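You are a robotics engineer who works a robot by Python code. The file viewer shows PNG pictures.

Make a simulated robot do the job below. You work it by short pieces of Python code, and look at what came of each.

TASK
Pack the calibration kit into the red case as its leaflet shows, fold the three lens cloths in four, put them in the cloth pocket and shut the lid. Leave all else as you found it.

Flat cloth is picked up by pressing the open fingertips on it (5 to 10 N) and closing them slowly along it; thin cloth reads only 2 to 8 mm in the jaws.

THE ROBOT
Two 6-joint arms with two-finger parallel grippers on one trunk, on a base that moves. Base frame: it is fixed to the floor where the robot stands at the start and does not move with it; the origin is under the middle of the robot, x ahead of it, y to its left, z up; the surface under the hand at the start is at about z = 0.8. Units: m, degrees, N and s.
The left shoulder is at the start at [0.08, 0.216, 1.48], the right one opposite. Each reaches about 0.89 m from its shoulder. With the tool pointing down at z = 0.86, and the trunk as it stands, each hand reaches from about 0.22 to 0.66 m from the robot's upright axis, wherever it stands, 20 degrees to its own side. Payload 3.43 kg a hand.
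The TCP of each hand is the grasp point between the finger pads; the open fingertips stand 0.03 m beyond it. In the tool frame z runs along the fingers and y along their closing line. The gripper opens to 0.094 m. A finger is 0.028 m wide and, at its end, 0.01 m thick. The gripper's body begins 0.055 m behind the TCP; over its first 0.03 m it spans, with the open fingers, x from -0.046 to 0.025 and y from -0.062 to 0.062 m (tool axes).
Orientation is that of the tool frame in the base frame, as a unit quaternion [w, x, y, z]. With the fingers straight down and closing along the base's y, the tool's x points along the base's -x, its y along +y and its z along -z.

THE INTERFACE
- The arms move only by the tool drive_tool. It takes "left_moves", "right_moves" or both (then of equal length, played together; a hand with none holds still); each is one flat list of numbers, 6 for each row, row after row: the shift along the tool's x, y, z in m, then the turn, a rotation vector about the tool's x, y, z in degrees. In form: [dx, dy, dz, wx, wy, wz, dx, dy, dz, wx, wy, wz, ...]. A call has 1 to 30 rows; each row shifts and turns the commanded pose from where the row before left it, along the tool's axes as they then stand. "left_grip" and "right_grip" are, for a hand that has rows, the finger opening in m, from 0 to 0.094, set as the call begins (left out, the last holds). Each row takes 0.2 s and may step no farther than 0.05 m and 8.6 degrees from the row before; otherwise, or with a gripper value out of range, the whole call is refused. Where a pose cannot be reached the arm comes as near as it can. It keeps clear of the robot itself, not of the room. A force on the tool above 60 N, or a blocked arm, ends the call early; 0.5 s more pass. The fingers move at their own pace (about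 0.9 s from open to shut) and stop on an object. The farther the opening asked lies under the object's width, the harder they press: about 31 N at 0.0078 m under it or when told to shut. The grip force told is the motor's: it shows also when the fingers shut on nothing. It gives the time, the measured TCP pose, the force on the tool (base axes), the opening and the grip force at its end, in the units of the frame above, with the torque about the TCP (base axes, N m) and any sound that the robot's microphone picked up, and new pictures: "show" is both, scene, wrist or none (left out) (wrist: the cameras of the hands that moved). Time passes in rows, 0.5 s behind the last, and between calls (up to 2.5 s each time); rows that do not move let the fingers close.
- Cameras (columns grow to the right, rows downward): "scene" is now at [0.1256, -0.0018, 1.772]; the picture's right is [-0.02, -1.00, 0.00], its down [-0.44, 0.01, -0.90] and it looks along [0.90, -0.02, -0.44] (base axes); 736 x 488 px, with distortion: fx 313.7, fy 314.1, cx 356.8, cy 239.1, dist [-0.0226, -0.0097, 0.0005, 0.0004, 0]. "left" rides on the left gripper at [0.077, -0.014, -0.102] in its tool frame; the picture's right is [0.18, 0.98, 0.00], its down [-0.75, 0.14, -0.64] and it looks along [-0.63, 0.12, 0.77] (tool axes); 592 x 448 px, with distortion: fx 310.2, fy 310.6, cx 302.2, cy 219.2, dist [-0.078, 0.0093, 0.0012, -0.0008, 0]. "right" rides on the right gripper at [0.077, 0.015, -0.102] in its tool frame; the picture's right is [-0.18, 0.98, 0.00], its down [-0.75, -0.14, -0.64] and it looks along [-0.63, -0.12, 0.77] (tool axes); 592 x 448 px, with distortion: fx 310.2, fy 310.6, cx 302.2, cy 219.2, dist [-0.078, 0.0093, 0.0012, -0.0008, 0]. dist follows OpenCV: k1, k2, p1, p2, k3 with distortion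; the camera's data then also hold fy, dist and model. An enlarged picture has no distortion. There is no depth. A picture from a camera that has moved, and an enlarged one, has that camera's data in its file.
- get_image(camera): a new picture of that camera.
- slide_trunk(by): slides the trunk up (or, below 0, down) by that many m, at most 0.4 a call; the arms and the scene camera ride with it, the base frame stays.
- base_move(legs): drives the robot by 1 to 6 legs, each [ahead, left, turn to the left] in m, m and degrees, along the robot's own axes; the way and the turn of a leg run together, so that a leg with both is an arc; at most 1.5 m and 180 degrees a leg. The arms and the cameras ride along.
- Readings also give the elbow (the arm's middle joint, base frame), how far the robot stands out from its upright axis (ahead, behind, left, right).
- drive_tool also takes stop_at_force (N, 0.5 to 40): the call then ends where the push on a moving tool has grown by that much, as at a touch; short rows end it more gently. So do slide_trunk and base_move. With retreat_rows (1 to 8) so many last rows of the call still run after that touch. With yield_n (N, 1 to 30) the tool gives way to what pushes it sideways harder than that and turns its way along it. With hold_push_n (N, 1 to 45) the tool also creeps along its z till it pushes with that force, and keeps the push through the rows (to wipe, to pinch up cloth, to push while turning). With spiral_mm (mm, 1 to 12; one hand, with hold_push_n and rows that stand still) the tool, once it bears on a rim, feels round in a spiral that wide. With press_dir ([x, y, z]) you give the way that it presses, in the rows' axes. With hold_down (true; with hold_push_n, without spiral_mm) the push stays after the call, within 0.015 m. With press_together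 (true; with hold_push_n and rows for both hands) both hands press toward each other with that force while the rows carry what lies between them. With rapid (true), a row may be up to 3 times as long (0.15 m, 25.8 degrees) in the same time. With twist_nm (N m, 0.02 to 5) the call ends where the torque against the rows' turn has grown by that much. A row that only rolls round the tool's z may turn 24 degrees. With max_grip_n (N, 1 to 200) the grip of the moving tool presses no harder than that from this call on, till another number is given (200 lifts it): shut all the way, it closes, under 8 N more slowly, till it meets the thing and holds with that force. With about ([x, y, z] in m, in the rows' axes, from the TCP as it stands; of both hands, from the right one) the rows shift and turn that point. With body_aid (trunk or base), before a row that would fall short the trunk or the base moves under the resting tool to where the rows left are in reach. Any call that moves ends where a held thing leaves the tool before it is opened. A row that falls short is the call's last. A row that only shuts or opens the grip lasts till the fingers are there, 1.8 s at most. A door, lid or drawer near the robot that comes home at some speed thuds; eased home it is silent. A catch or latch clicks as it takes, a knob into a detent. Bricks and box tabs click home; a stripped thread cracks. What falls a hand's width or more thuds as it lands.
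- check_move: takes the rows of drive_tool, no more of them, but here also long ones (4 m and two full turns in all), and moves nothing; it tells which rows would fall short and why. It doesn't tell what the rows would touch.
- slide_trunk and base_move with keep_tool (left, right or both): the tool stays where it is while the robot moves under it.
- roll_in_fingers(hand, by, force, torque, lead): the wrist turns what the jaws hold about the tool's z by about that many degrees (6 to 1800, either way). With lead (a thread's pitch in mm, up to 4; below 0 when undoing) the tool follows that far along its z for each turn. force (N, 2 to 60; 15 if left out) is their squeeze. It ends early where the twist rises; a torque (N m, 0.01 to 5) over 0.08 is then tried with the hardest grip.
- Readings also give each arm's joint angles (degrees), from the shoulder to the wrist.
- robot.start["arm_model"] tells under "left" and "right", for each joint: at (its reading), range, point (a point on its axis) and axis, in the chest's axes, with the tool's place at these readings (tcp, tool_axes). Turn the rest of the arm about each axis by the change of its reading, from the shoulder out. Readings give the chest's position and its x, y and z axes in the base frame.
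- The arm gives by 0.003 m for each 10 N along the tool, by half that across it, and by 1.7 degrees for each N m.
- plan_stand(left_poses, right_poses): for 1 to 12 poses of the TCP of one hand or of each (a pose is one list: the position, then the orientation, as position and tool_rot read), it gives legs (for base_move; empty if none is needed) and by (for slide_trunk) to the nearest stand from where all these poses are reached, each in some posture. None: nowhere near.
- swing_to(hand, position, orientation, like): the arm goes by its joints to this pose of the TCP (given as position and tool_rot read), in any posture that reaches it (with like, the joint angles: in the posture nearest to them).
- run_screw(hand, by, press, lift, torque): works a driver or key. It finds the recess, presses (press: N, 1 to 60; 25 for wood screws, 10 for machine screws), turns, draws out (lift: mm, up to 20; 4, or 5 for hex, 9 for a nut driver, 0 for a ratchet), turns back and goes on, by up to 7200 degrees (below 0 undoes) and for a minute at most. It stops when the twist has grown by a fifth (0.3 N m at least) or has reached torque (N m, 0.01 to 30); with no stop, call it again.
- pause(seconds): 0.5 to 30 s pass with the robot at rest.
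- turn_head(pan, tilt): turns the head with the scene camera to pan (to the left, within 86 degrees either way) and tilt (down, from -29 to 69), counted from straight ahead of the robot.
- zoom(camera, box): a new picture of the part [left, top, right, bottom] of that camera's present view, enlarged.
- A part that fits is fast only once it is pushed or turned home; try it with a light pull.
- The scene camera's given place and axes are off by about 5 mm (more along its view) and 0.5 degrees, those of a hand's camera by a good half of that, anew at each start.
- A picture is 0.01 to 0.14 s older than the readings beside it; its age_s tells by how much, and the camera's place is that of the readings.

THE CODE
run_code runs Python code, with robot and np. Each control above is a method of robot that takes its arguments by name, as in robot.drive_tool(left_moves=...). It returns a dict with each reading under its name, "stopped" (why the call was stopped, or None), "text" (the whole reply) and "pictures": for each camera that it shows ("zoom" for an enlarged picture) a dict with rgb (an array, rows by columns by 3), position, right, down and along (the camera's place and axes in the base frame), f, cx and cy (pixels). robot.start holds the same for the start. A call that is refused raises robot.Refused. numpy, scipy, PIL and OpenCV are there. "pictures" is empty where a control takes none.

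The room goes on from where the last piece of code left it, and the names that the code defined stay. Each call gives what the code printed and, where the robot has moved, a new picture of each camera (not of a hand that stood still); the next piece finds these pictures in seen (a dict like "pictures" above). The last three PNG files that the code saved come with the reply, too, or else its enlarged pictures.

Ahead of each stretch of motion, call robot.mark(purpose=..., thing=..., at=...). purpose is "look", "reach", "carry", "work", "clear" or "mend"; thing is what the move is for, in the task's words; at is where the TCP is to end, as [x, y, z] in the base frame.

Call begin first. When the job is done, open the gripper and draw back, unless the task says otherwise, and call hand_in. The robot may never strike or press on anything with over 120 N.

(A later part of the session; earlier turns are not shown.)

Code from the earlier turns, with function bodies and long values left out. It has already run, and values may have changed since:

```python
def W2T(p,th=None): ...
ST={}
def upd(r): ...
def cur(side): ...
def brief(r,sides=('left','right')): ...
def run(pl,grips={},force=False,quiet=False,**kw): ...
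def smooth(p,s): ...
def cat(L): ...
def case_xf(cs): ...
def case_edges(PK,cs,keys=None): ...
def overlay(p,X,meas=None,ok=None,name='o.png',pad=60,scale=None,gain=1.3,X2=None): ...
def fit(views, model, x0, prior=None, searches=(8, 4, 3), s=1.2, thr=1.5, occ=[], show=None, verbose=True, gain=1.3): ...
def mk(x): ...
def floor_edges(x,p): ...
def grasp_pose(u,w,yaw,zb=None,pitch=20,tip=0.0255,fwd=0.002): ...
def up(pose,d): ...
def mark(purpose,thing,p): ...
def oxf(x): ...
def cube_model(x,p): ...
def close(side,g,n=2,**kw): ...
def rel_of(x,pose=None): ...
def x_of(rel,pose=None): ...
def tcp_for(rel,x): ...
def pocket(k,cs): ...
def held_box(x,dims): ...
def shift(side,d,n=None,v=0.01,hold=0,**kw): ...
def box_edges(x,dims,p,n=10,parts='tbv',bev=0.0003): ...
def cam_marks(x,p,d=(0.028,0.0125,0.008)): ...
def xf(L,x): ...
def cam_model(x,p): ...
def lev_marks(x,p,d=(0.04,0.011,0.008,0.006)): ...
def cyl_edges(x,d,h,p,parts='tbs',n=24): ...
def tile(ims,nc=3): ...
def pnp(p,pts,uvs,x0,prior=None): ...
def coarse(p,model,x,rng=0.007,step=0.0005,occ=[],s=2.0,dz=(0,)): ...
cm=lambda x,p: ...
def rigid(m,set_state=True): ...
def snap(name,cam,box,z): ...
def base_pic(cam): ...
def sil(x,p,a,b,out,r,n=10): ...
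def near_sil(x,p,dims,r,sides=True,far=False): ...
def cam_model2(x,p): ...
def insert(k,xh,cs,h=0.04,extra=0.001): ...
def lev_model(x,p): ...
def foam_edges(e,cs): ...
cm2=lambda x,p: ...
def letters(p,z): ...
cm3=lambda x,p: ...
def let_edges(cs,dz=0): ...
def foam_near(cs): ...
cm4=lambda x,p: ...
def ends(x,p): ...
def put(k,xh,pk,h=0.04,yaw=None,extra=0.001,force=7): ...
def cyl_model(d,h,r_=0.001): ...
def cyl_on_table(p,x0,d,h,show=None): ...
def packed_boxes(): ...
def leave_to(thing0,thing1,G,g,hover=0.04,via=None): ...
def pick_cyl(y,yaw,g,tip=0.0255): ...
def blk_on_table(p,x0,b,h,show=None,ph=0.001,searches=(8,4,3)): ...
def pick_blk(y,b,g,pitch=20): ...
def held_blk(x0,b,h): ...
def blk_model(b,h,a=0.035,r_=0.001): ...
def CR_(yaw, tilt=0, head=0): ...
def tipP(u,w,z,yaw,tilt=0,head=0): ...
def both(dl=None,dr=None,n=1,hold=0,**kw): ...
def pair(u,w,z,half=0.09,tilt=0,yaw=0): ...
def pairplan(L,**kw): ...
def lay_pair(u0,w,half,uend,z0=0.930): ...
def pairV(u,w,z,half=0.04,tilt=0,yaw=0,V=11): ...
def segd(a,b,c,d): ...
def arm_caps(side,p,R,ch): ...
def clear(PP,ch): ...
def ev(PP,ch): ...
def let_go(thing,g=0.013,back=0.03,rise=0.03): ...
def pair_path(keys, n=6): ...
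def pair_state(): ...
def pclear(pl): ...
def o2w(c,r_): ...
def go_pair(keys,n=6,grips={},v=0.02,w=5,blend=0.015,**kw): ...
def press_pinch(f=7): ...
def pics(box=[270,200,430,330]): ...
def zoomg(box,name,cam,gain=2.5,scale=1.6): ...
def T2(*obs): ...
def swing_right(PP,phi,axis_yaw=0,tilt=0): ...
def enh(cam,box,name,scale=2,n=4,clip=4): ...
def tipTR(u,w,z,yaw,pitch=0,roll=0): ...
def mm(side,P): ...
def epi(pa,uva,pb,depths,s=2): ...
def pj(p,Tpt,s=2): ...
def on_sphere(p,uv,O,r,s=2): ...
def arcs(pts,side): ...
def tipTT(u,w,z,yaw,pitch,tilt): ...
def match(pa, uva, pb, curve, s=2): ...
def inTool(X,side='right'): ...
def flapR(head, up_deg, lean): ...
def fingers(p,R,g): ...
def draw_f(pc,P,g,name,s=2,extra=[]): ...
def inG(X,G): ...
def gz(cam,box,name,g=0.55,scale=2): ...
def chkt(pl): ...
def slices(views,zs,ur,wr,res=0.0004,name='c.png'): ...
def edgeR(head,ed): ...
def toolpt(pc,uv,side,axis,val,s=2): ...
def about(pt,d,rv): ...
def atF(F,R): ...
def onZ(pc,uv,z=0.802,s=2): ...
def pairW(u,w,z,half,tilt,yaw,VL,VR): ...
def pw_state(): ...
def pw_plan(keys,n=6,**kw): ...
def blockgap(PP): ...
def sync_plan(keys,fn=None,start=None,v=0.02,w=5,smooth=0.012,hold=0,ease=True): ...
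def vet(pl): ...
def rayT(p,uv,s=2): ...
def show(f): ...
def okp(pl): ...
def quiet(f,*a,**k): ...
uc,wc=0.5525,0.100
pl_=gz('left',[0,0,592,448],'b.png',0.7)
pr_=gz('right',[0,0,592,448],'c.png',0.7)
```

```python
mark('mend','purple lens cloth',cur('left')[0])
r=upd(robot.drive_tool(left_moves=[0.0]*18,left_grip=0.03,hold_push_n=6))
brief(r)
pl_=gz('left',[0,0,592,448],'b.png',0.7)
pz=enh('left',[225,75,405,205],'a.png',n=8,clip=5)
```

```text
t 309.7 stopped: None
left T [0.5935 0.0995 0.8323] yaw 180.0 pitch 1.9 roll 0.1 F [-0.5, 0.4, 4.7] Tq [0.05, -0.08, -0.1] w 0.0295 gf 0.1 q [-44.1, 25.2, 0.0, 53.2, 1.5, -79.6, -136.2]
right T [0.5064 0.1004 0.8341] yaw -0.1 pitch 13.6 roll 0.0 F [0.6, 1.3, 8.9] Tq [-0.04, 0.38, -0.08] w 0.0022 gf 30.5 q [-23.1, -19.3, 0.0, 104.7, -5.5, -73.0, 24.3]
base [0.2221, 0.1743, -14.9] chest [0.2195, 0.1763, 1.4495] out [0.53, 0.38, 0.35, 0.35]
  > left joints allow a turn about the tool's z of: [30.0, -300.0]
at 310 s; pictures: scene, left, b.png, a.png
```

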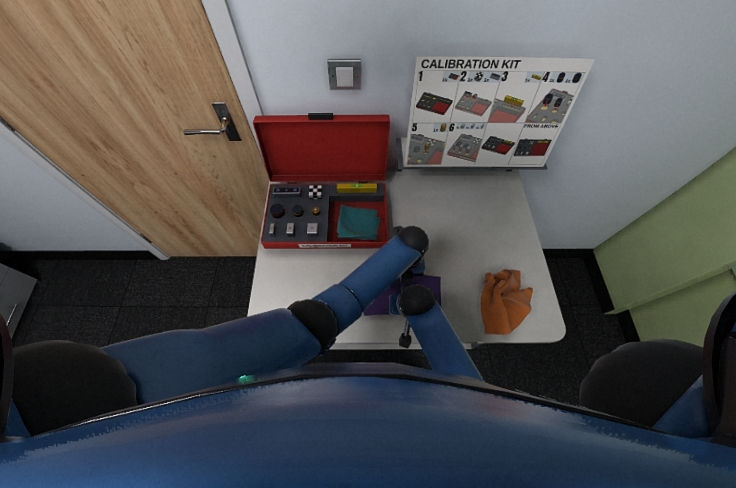

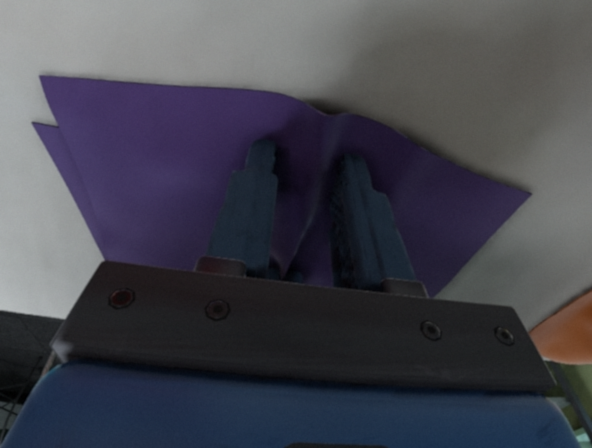

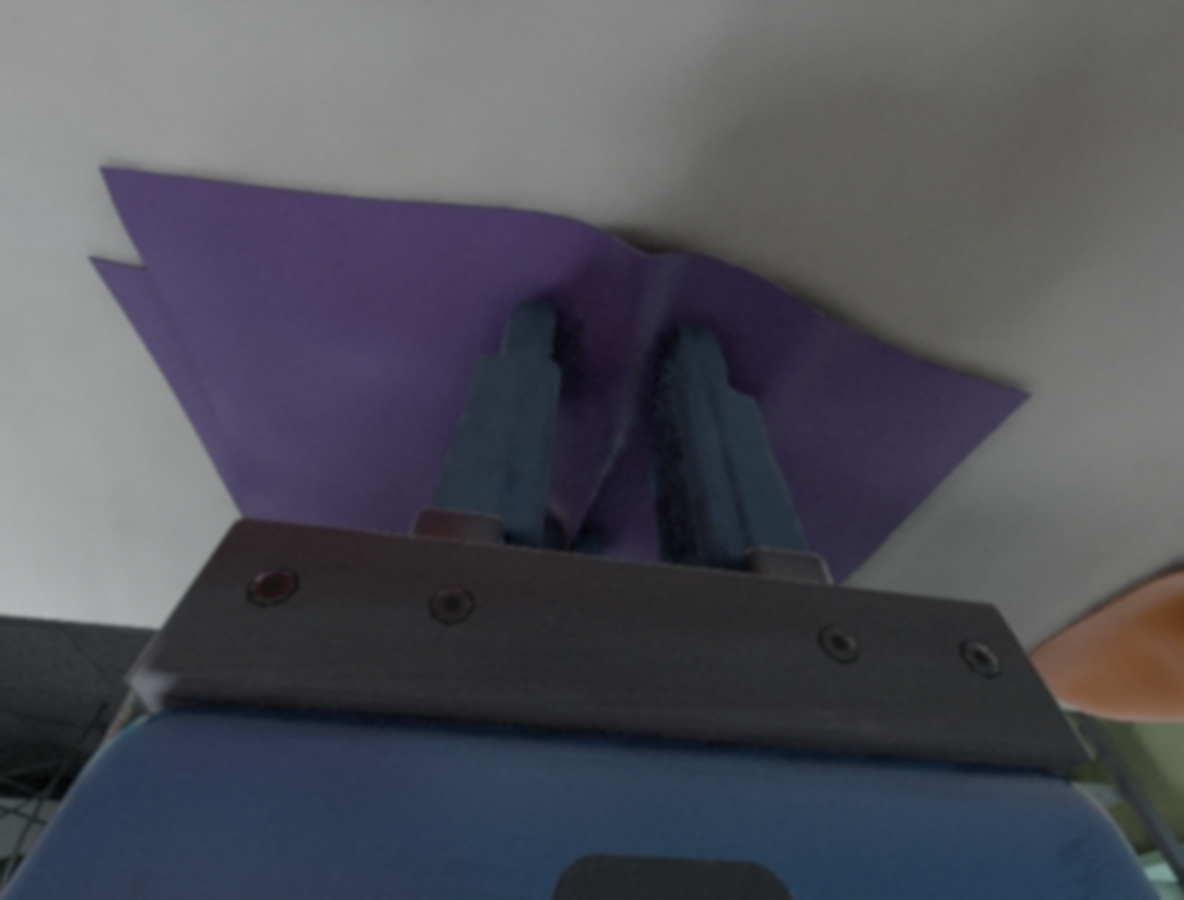

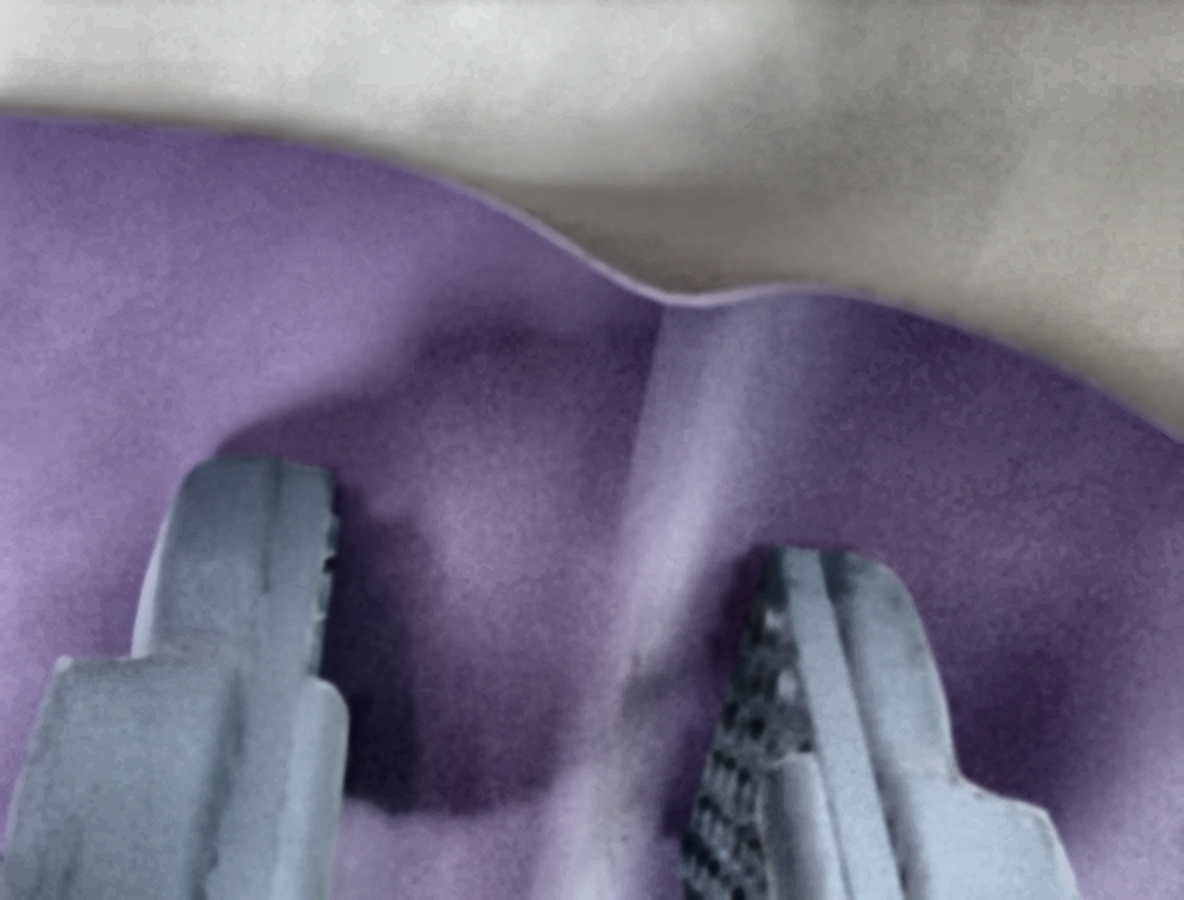

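```python
r=upd(robot.drive_tool(left_moves=[0.0]*12,left_grip=0.019,hold_push_n=7))
print(ST['left_ft_force'],r.get('left_gripper_width'),[k for k in r if 'grip' in k])
r=upd(robot.drive_tool(left_moves=[0.0]*30,left_grip=0.0,hold_push_n=7,max_grip_n=200))
brief(r)
pl_=gz('left',[0,0,592,448],'b.png',0.7)
pz=enh('left',[255,85,375,205],'a.png',n=8,clip=5)
```

```text
[-0.6, 0.3, 6.8] 0.018 ['left_gripper_width', 'left_gripper_force', 'right_gripper_width', 'right_gripper_force']
t 312.7 stopped: None
left T [0.5936 0.0993 0.8321] yaw 180.0 pitch 1.6 roll 0.3 F [-1.1, 1.9, 6.9] Tq [0.05, 0.07, -0.16] w 0.0086 gf 25.0 q [-44.2, 25.0, 0.0, 53.4, 1.3, -79.4, -136.1]
right T [0.5064 0.1004 0.8341] yaw -0.1 pitch 13.6 roll 0.0 F [0.7, 1.0, 8.3] Tq [-0.04, 0.36, -0.08] w 0.0022 gf 31.3 q [-23.1, -19.3, 0.0, 104.7, -5.5, -73.0, 24.3]
base [0.2221, 0.1743, -14.9] chest [0.2195, 0.1763, 1.4494] out [0.53, 0.38, 0.35, 0.35]
  > left joints allow a turn about the tool's z of: [30.0, -300.0]
at 313 s; pictures: scene, left, b.png, a.png
```

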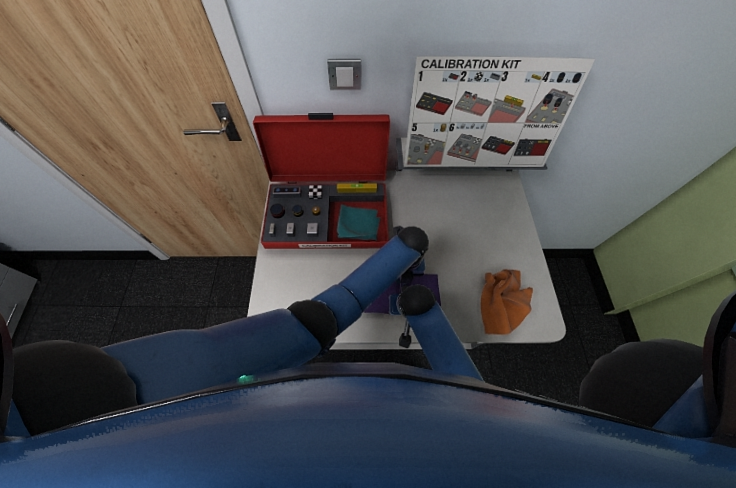

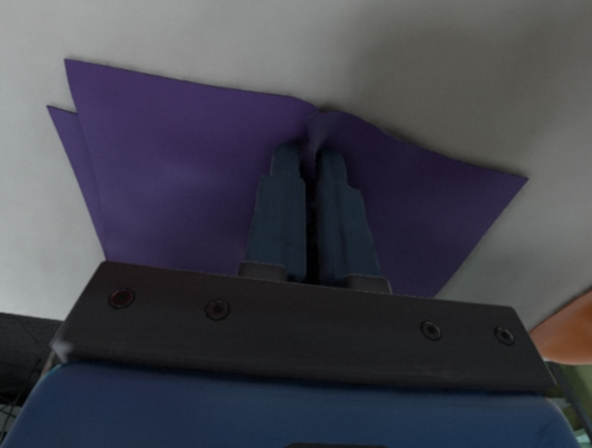

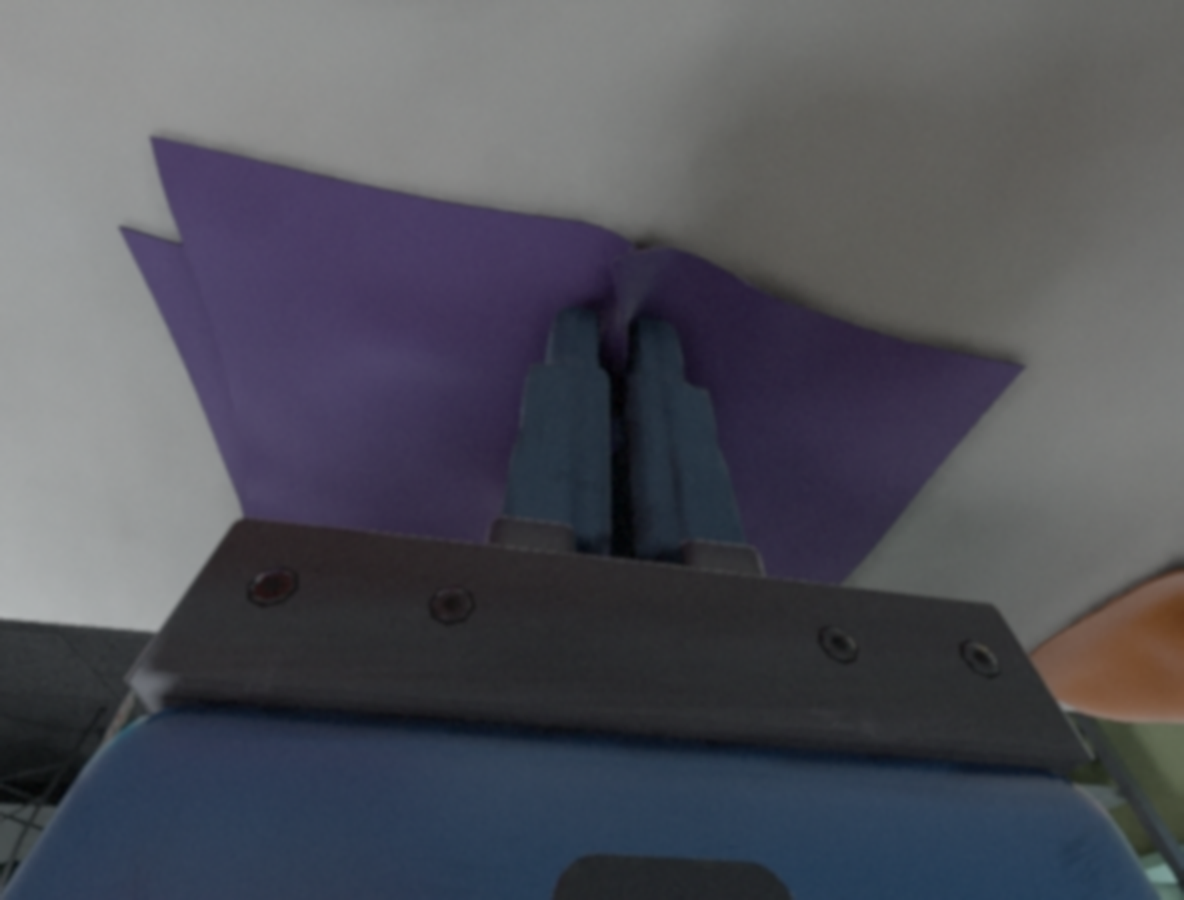

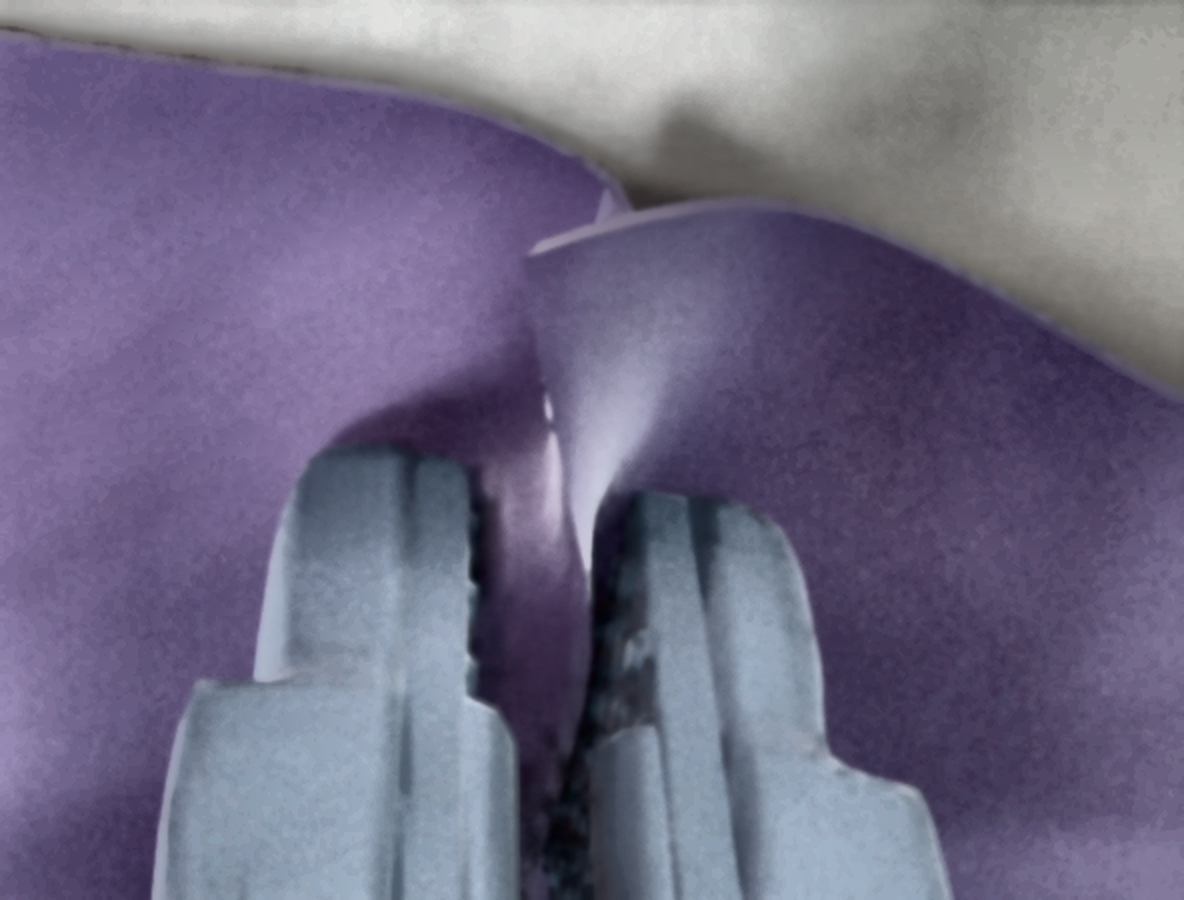

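```python
r=upd(robot.drive_tool(left_moves=[0,0,-0.001,0,0,0]*3+[0.0]*12))
brief(r)
pz=enh('left',[255,85,375,205],'a.png',n=8,clip=5)
```

```text
t 313.8 stopped: None
left T [0.5928 0.1008 0.8324] yaw 180.0 pitch 1.6 roll 0.4 F [-0.3, -0.8, 3.4] Tq [0.03, 0.04, -0.18] w 0.0086 gf 24.3 q [-44.1, 24.5, 0.0, 54.3, 1.4, -79.8, -136.2]
right T [0.5064 0.1003 0.8341] yaw -0.1 pitch 13.6 roll 0.0 F [0.4, 1.9, 8.7] Tq [-0.04, 0.39, -0.09] w 0.0022 gf 31.0 q [-23.1, -19.3, 0.0, 104.8, -5.4, -73.0, 24.3]
base [0.2221, 0.1743, -14.9] chest [0.2198, 0.1758, 1.4494] out [0.53, 0.38, 0.35, 0.35]
  > left joints allow a turn about the tool's z of: [30.0, -300.0]
at 314 s; pictures: scene, a.png
```

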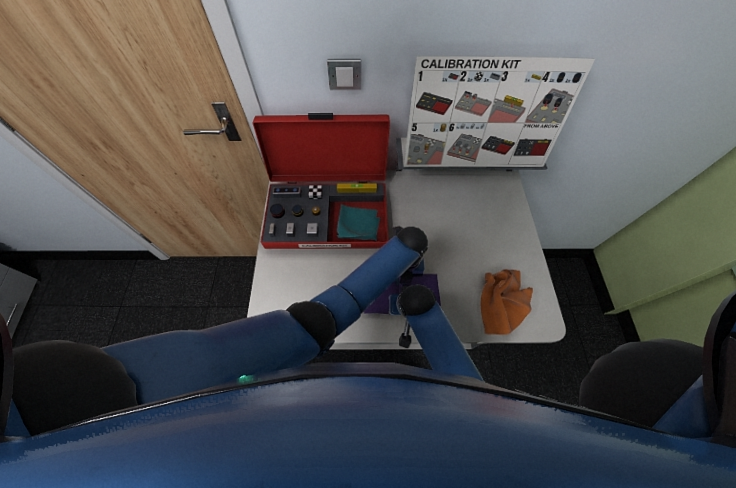

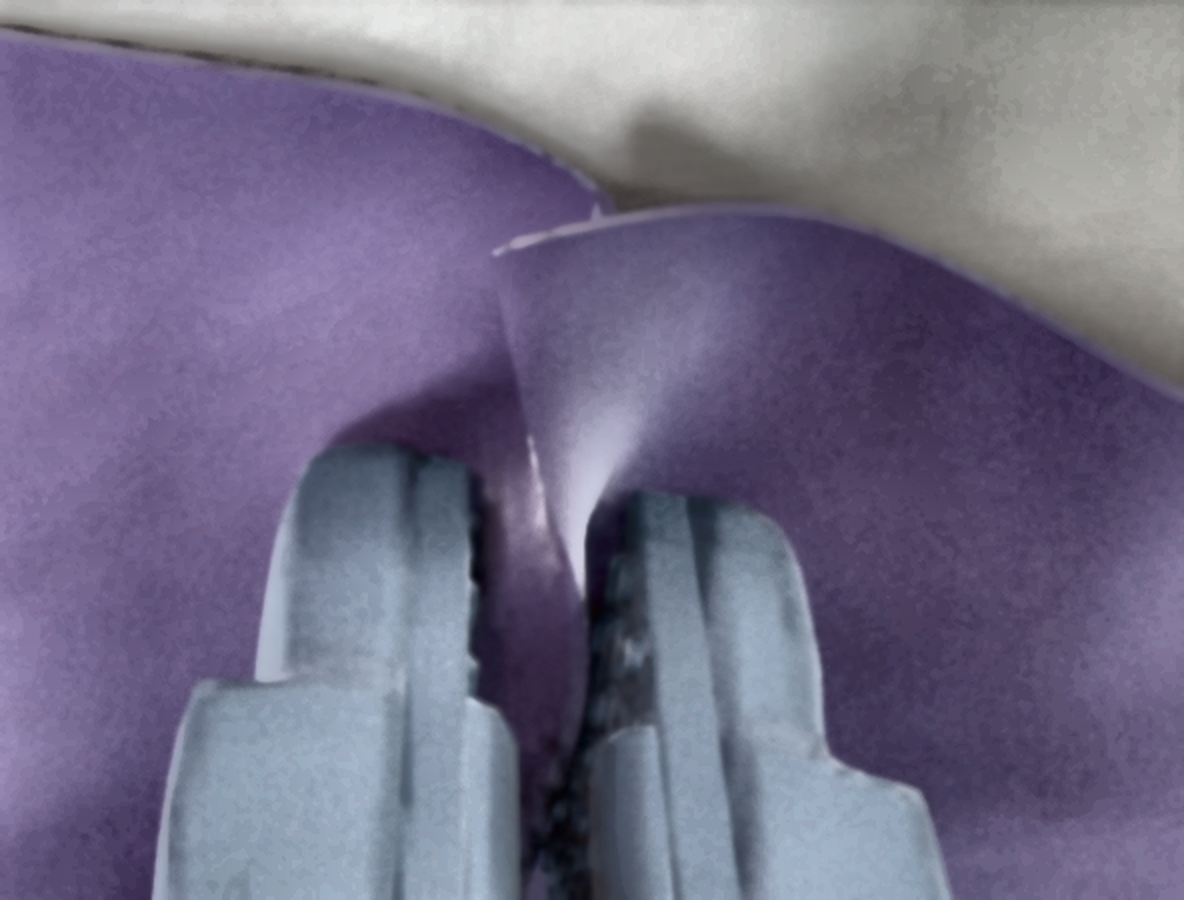

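```python
r=upd(robot.drive_tool(left_moves=[0,0,-0.001,0,0,0]*4+[0.0]*12))
brief(r)
pz=enh('left',[255,85,375,205],'a.png',n=8,clip=5)
```

```text
t 315.7 stopped: None
left T [0.5938 0.1    0.836 ] yaw 180.0 pitch 1.7 roll 0.3 F [0.2, 1.1, -0.8] Tq [-0.05, 0.22, -0.11] w 0.0086 gf 24.1 q [-44.1, 24.6, 0.0, 54.9, 1.4, -80.5, -136.2]
right T [0.5065 0.1003 0.8341] yaw -0.1 pitch 13.6 roll 0.0 F [-0.1, 1.7, 9.2] Tq [-0.03, 0.37, -0.07] w 0.0022 gf 30.5 q [-23.1, -19.3, 0.0, 104.8, -5.4, -73.0, 24.3]
base [0.2221, 0.1743, -14.9] chest [0.22, 0.1758, 1.4495] out [0.53, 0.38, 0.35, 0.35]
  > left joints allow a turn about the tool's z of: [30.0, -300.0]
at 316 s; pictures: scene, left, a.png
```

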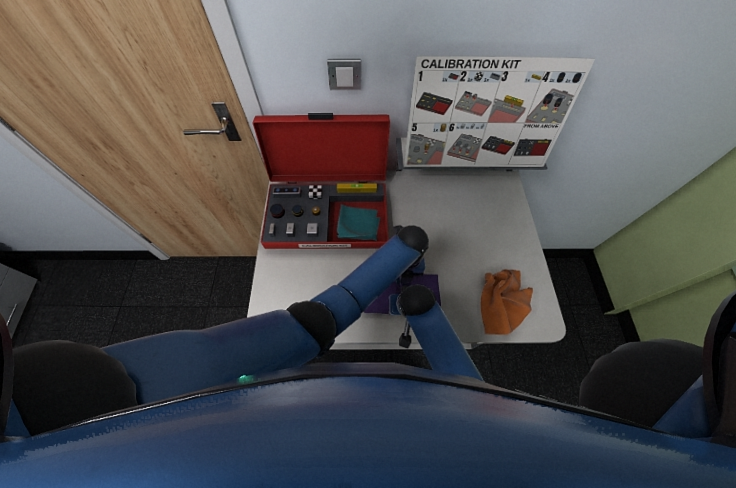

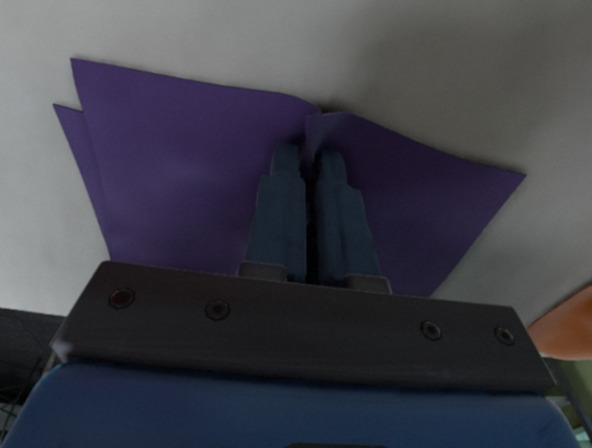

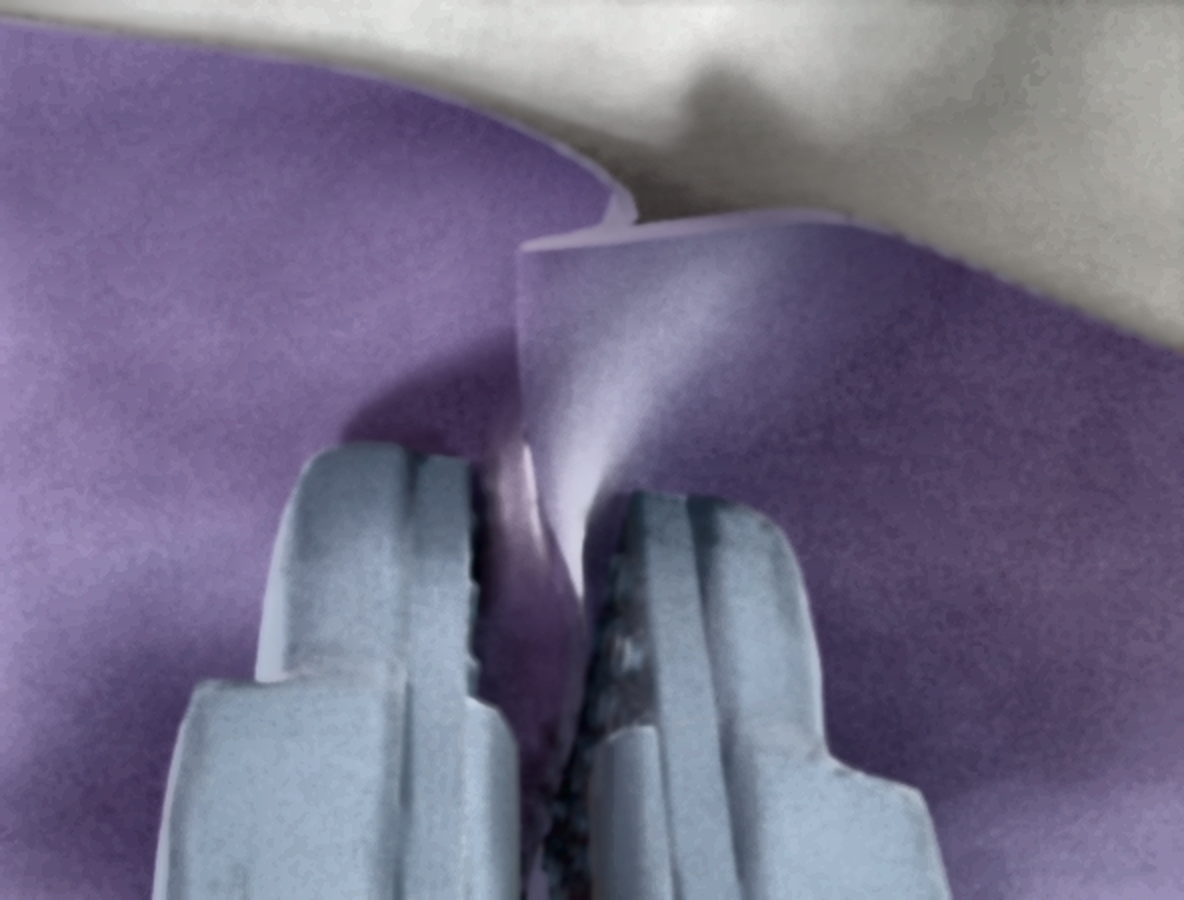

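```python
r=upd(robot.drive_tool(left_moves=[0.0]*6,left_grip=0.024))
brief(r)
pl_=gz('left',[0,0,592,448],'b.png',0.7)
pz=enh('left',[240,75,400,205],'a.png',n=8,clip=5)
```

```text
t 316.5 stopped: None
left T [0.5944 0.099  0.8362] yaw 180.0 pitch 1.7 roll 0.3 F [1.1, 0.5, 0.2] Tq [0.01, 0.32, -0.03] w 0.0235 gf 0.1 q [-44.1, 24.8, 0.0, 54.6, 1.4, -80.4, -136.2]
right T [0.5065 0.1003 0.8341] yaw -0.1 pitch 13.5 roll 0.1 F [0.0, 1.7, 9.0] Tq [-0.04, 0.4, -0.08] w 0.002 gf 31.2 q [-23.1, -19.3, 0.0, 104.8, -5.4, -73.0, 24.3]
base [0.2221, 0.1743, -14.9] chest [0.22, 0.1758, 1.4495] out [0.53, 0.38, 0.35, 0.35]
  > left joints allow a turn about the tool's z of: [30.0, -300.0]
at 317 s; pictures: scene, left, b.png, a.png
```

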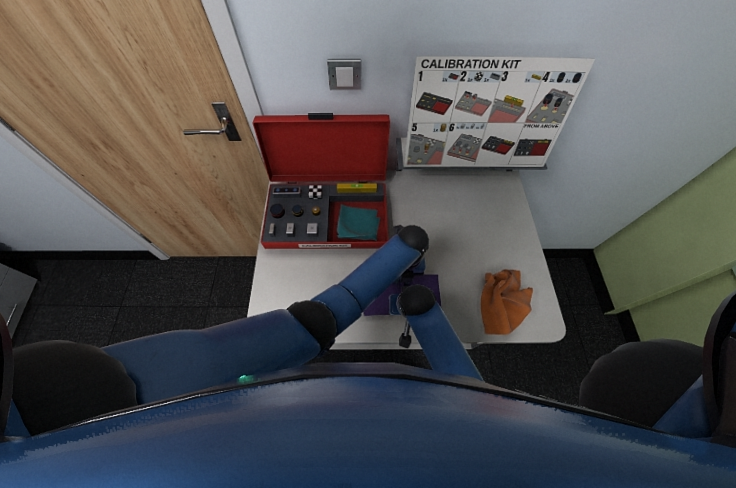

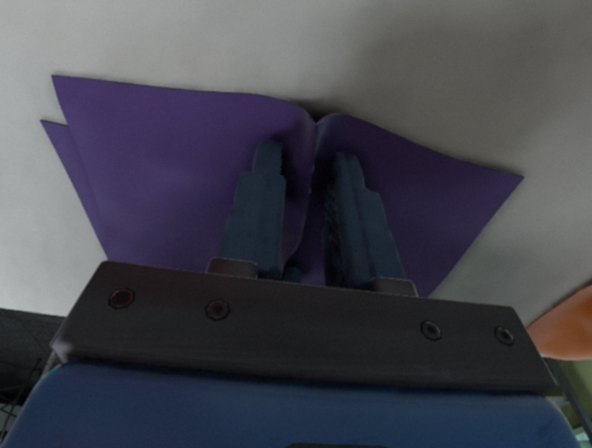

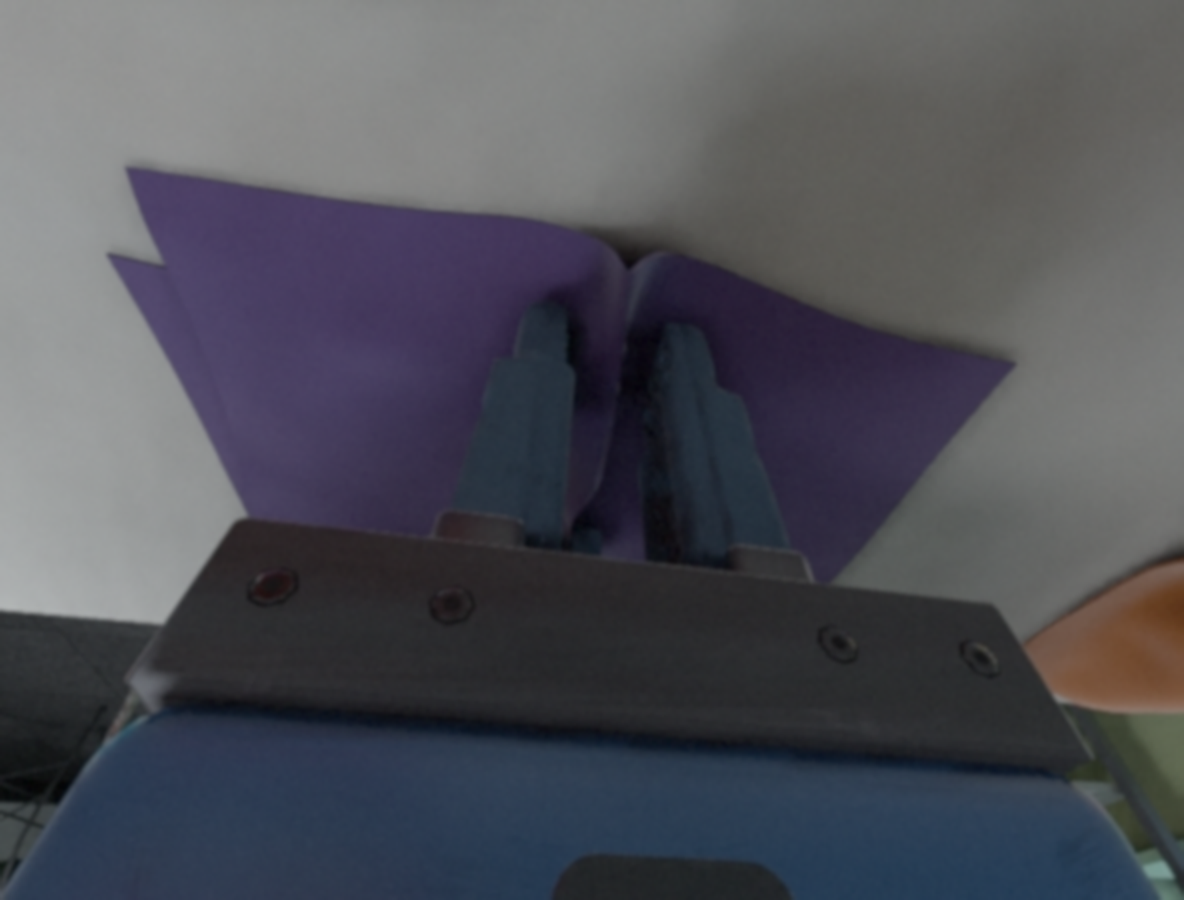

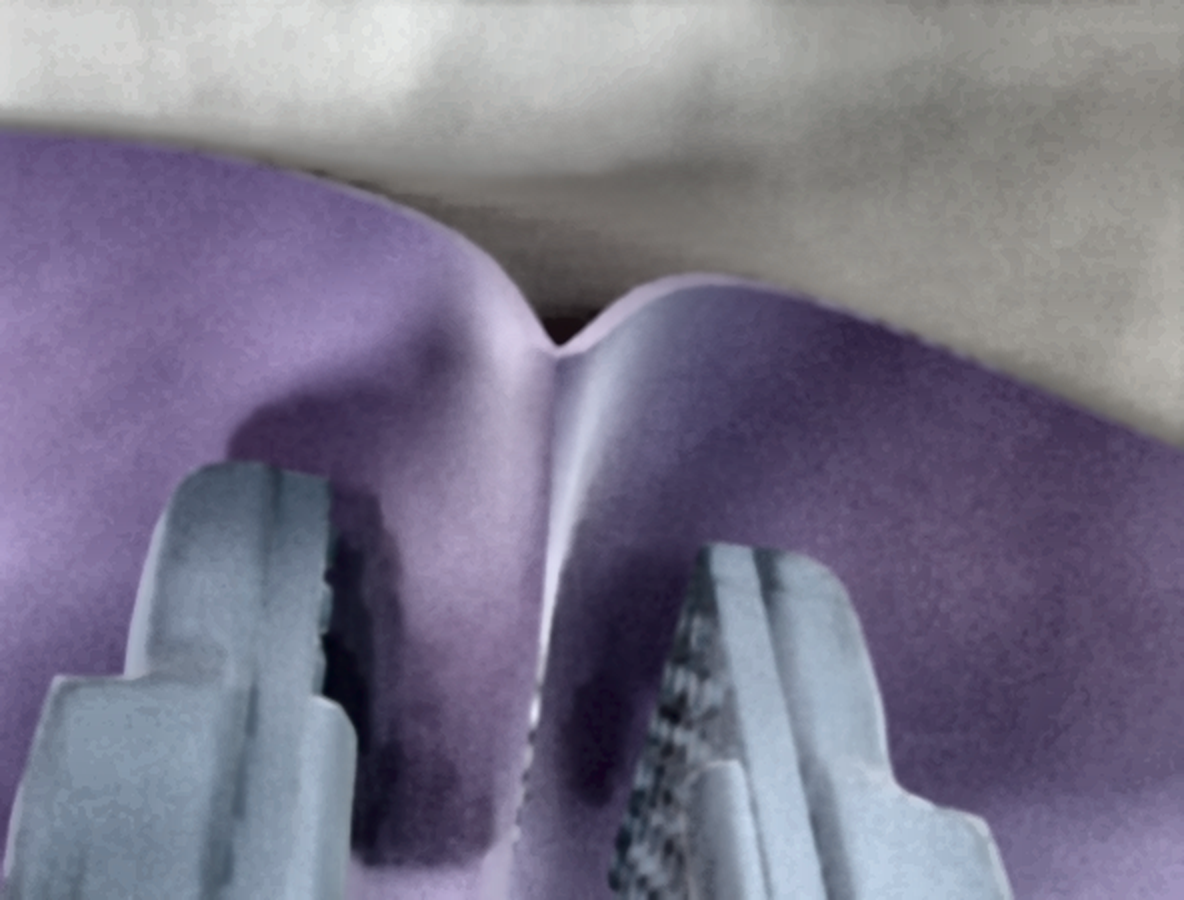

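```python
for z in (0.803,0.81,0.817): print(z,np.round(onZ(pz,(558,318),z),4),np.round(onZ(pz,(558,350),z),4))
for nm,uv in [('BL',(107,254)),('TL',(127,168)),('TR',(1016,364))]: print(nm,np.round(onZ(pl_,uv,0.803),4))
pz=enh('left',[285,105,345,150],'a.png',n=3,clip=3)
```

```text
0.803 [0.6184 0.0975 0.803 ] [0.6163 0.097  0.803 ]
0.81 [0.6214 0.0984 0.81  ] [0.6193 0.0979 0.81  ]
0.817 [0.6243 0.0992 0.817 ] [0.6224 0.0988 0.817 ]
BL [0.5996 0.2248 0.803 ]
TL [0.6216 0.2125 0.803 ]
TR [ 0.6112 -0.0142  0.803 ]
at 317 s; pictures: a.png
```

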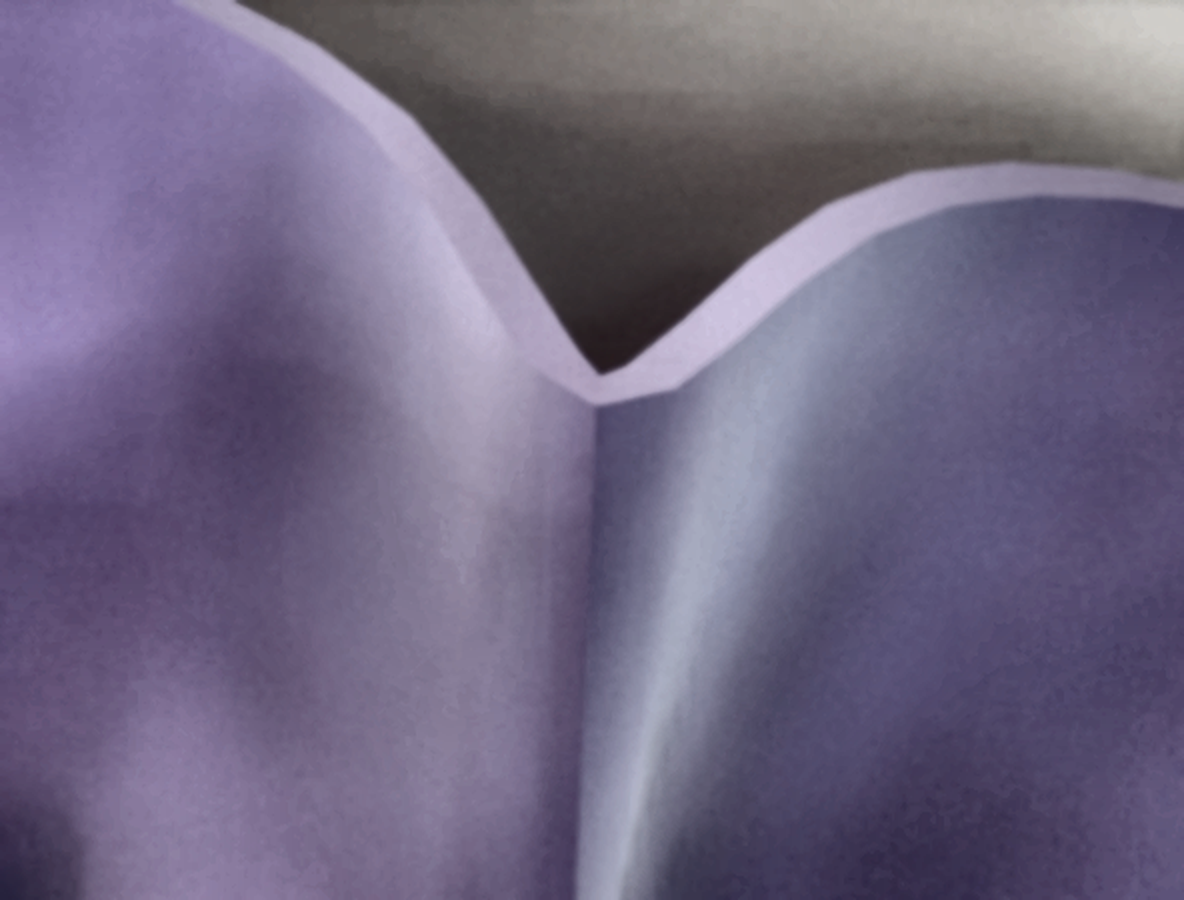

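```python
r=upd(robot.drive_tool(left_moves=[0,0,0.002,0,0,0]*2))
r=upd(robot.drive_tool(left_moves=[0.0]*24,hold_push_n=7))
print(ST['left_ft_force'],W2T(cur('left')[0]))
r=upd(robot.drive_tool(left_moves=[0.0]*30,left_grip=0.0,hold_push_n=7,max_grip_n=200))
brief(r)
pl_=gz('left',[0,0,592,448],'b.png',0.7)
pz=enh('left',[255,85,375,205],'a.png',n=8,clip=5)
```

```text
[0.5, 1.5, 6.3] [0.5938 0.0993 0.8321]
t 320.6 stopped: None
left T [0.5941 0.0987 0.8323] yaw 180.0 pitch 1.7 roll 0.2 F [0.4, 0.8, 6.3] Tq [0.13, 0.17, -0.15] w 0.0081 gf 28.1 q [-44.2, 25.3, 0.0, 53.0, 1.4, -79.4, -136.2]
right T [0.5064 0.1004 0.8341] yaw -0.1 pitch 13.6 roll 0.0 F [0.4, 1.1, 8.7] Tq [-0.06, 0.35, -0.08] w 0.002 gf 30.9 q [-23.1, -19.3, 0.0, 104.7, -5.5, -73.0, 24.3]
base [0.2221, 0.1743, -14.9] chest [0.2195, 0.1763, 1.4494] out [0.53, 0.38, 0.35, 0.35]
  > left joints allow a turn about the tool's z of: [30.0, -300.0]
at 321 s; pictures: scene, left, b.png, a.png
```

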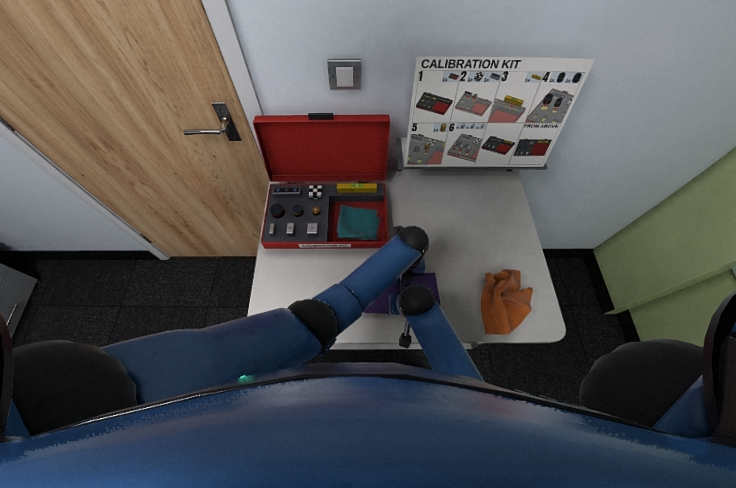

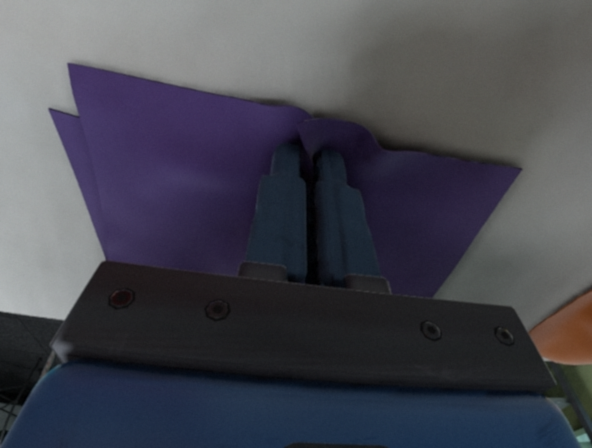

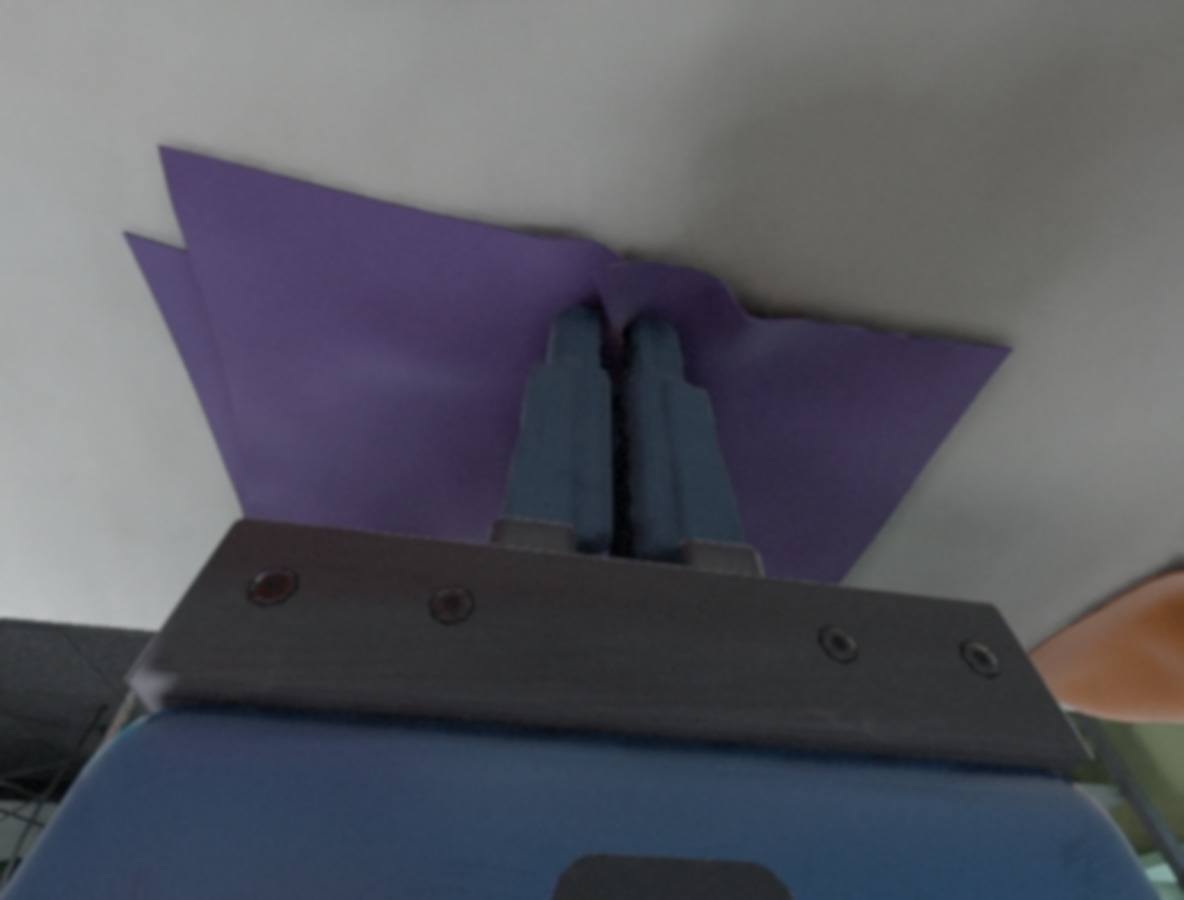

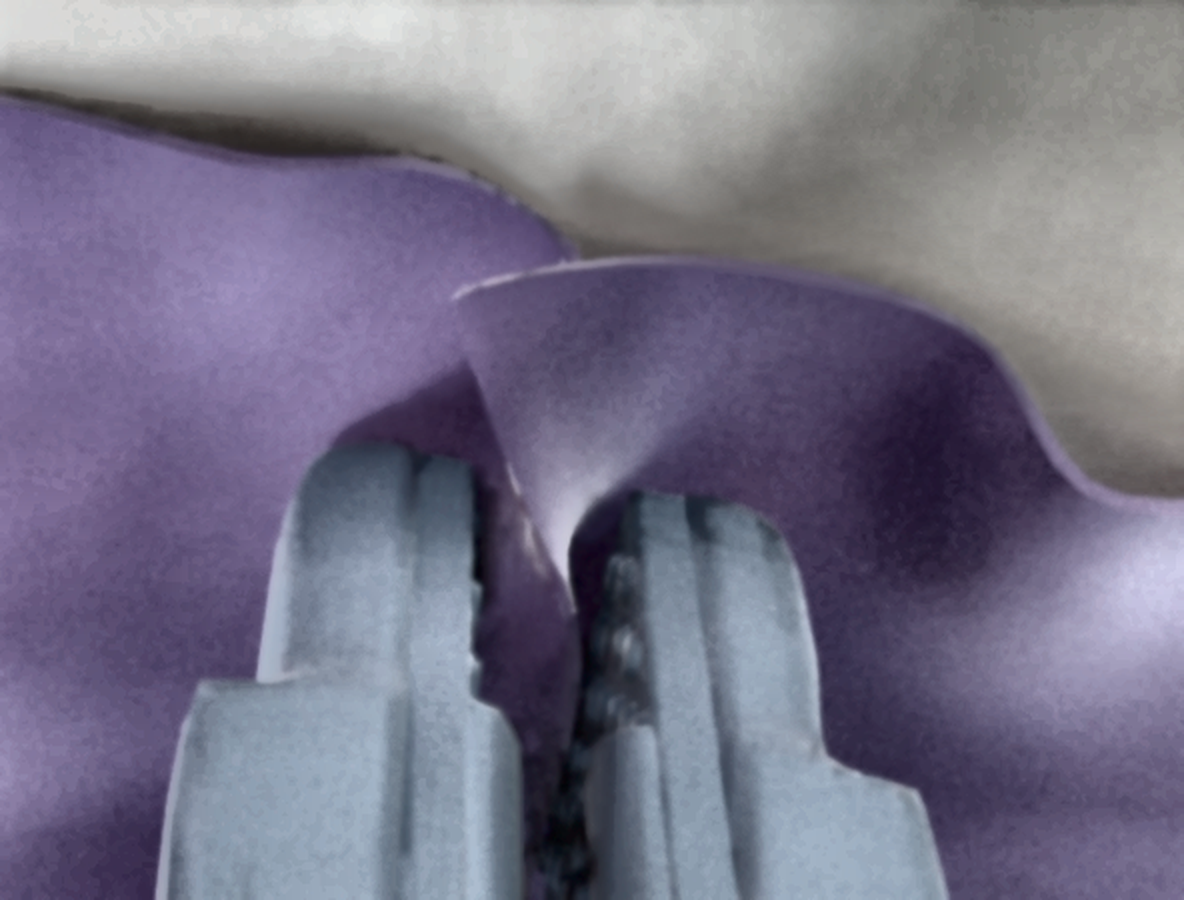

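```python
for nm,uv in [('BL',(123,232)),('TL',(159,146)),('TR',(1012,349))]: print(nm,np.round(onZ(pl_,uv,0.803),4))
mark('carry','purple lens cloth',pairW(0.742,0.228,0.83,0.04,22,0,2,13.5)[1][0])
pl=sync_plan([(0.553,0.0997,0.835,0.0408,0,-90,2,13.5)],v=0.008,w=5)
r=run(pl)
pl_=gz('left',[0,0,592,448],'b.png',0.7)
pr_=gz('right',[0,0,592,448],'c.png',0.7)
pz=enh('left',[255,85,375,205],'a.png',n=8,clip=5)
```

```text
BL [0.6077 0.2157 0.803 ]
TL [0.6286 0.2013 0.803 ]
TR [ 0.6169 -0.0061  0.803 ]
left 5 rows; min margin 28.3 at 4 [ -44.   24.    0.   62.    1.  -87. -136.] max stretch 0.639 end [ -44.   24.    0.   62.    1.  -87. -136.]
right 5 rows; min margin 36.2 at 4 [-23. -20.   0. 111.  -5. -78.  23.] max stretch 0.473 end [-23. -20.   0. 111.  -5. -78.  23.]
t 322.5 stopped: None
left T [0.595 0.1   0.861] yaw 179.9 pitch 2.2 roll 0.2 F [-1.0, -0.5, -0.4] Tq [0.09, 0.16, -0.11] w 0.0079 gf 27.3 q [-43.9, 23.5, 0.0, 61.3, 1.6, -86.2, -136.4]
right T [0.5057 0.0991 0.8606] yaw -0.2 pitch 13.2 roll 0.0 F [2.6, -1.1, -2.8] Tq [0.13, 0.23, 0.0] w 0.002 gf 30.9 q [-23.0, -20.1, 0.0, 110.2, -5.3, -78.0, 23.7]
base [0.2221, 0.1743, -14.9] chest [0.221, 0.1751, 1.4494] out [0.54, 0.38, 0.35, 0.35]
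  > left joints allow a turn about the tool's z of: [30.0, -300.0]
  > right joints allow a turn about the tool's z of: [140.0, -170.0]
at 323 s; pictures: scene, right, left, b.png, c.png, a.png
```

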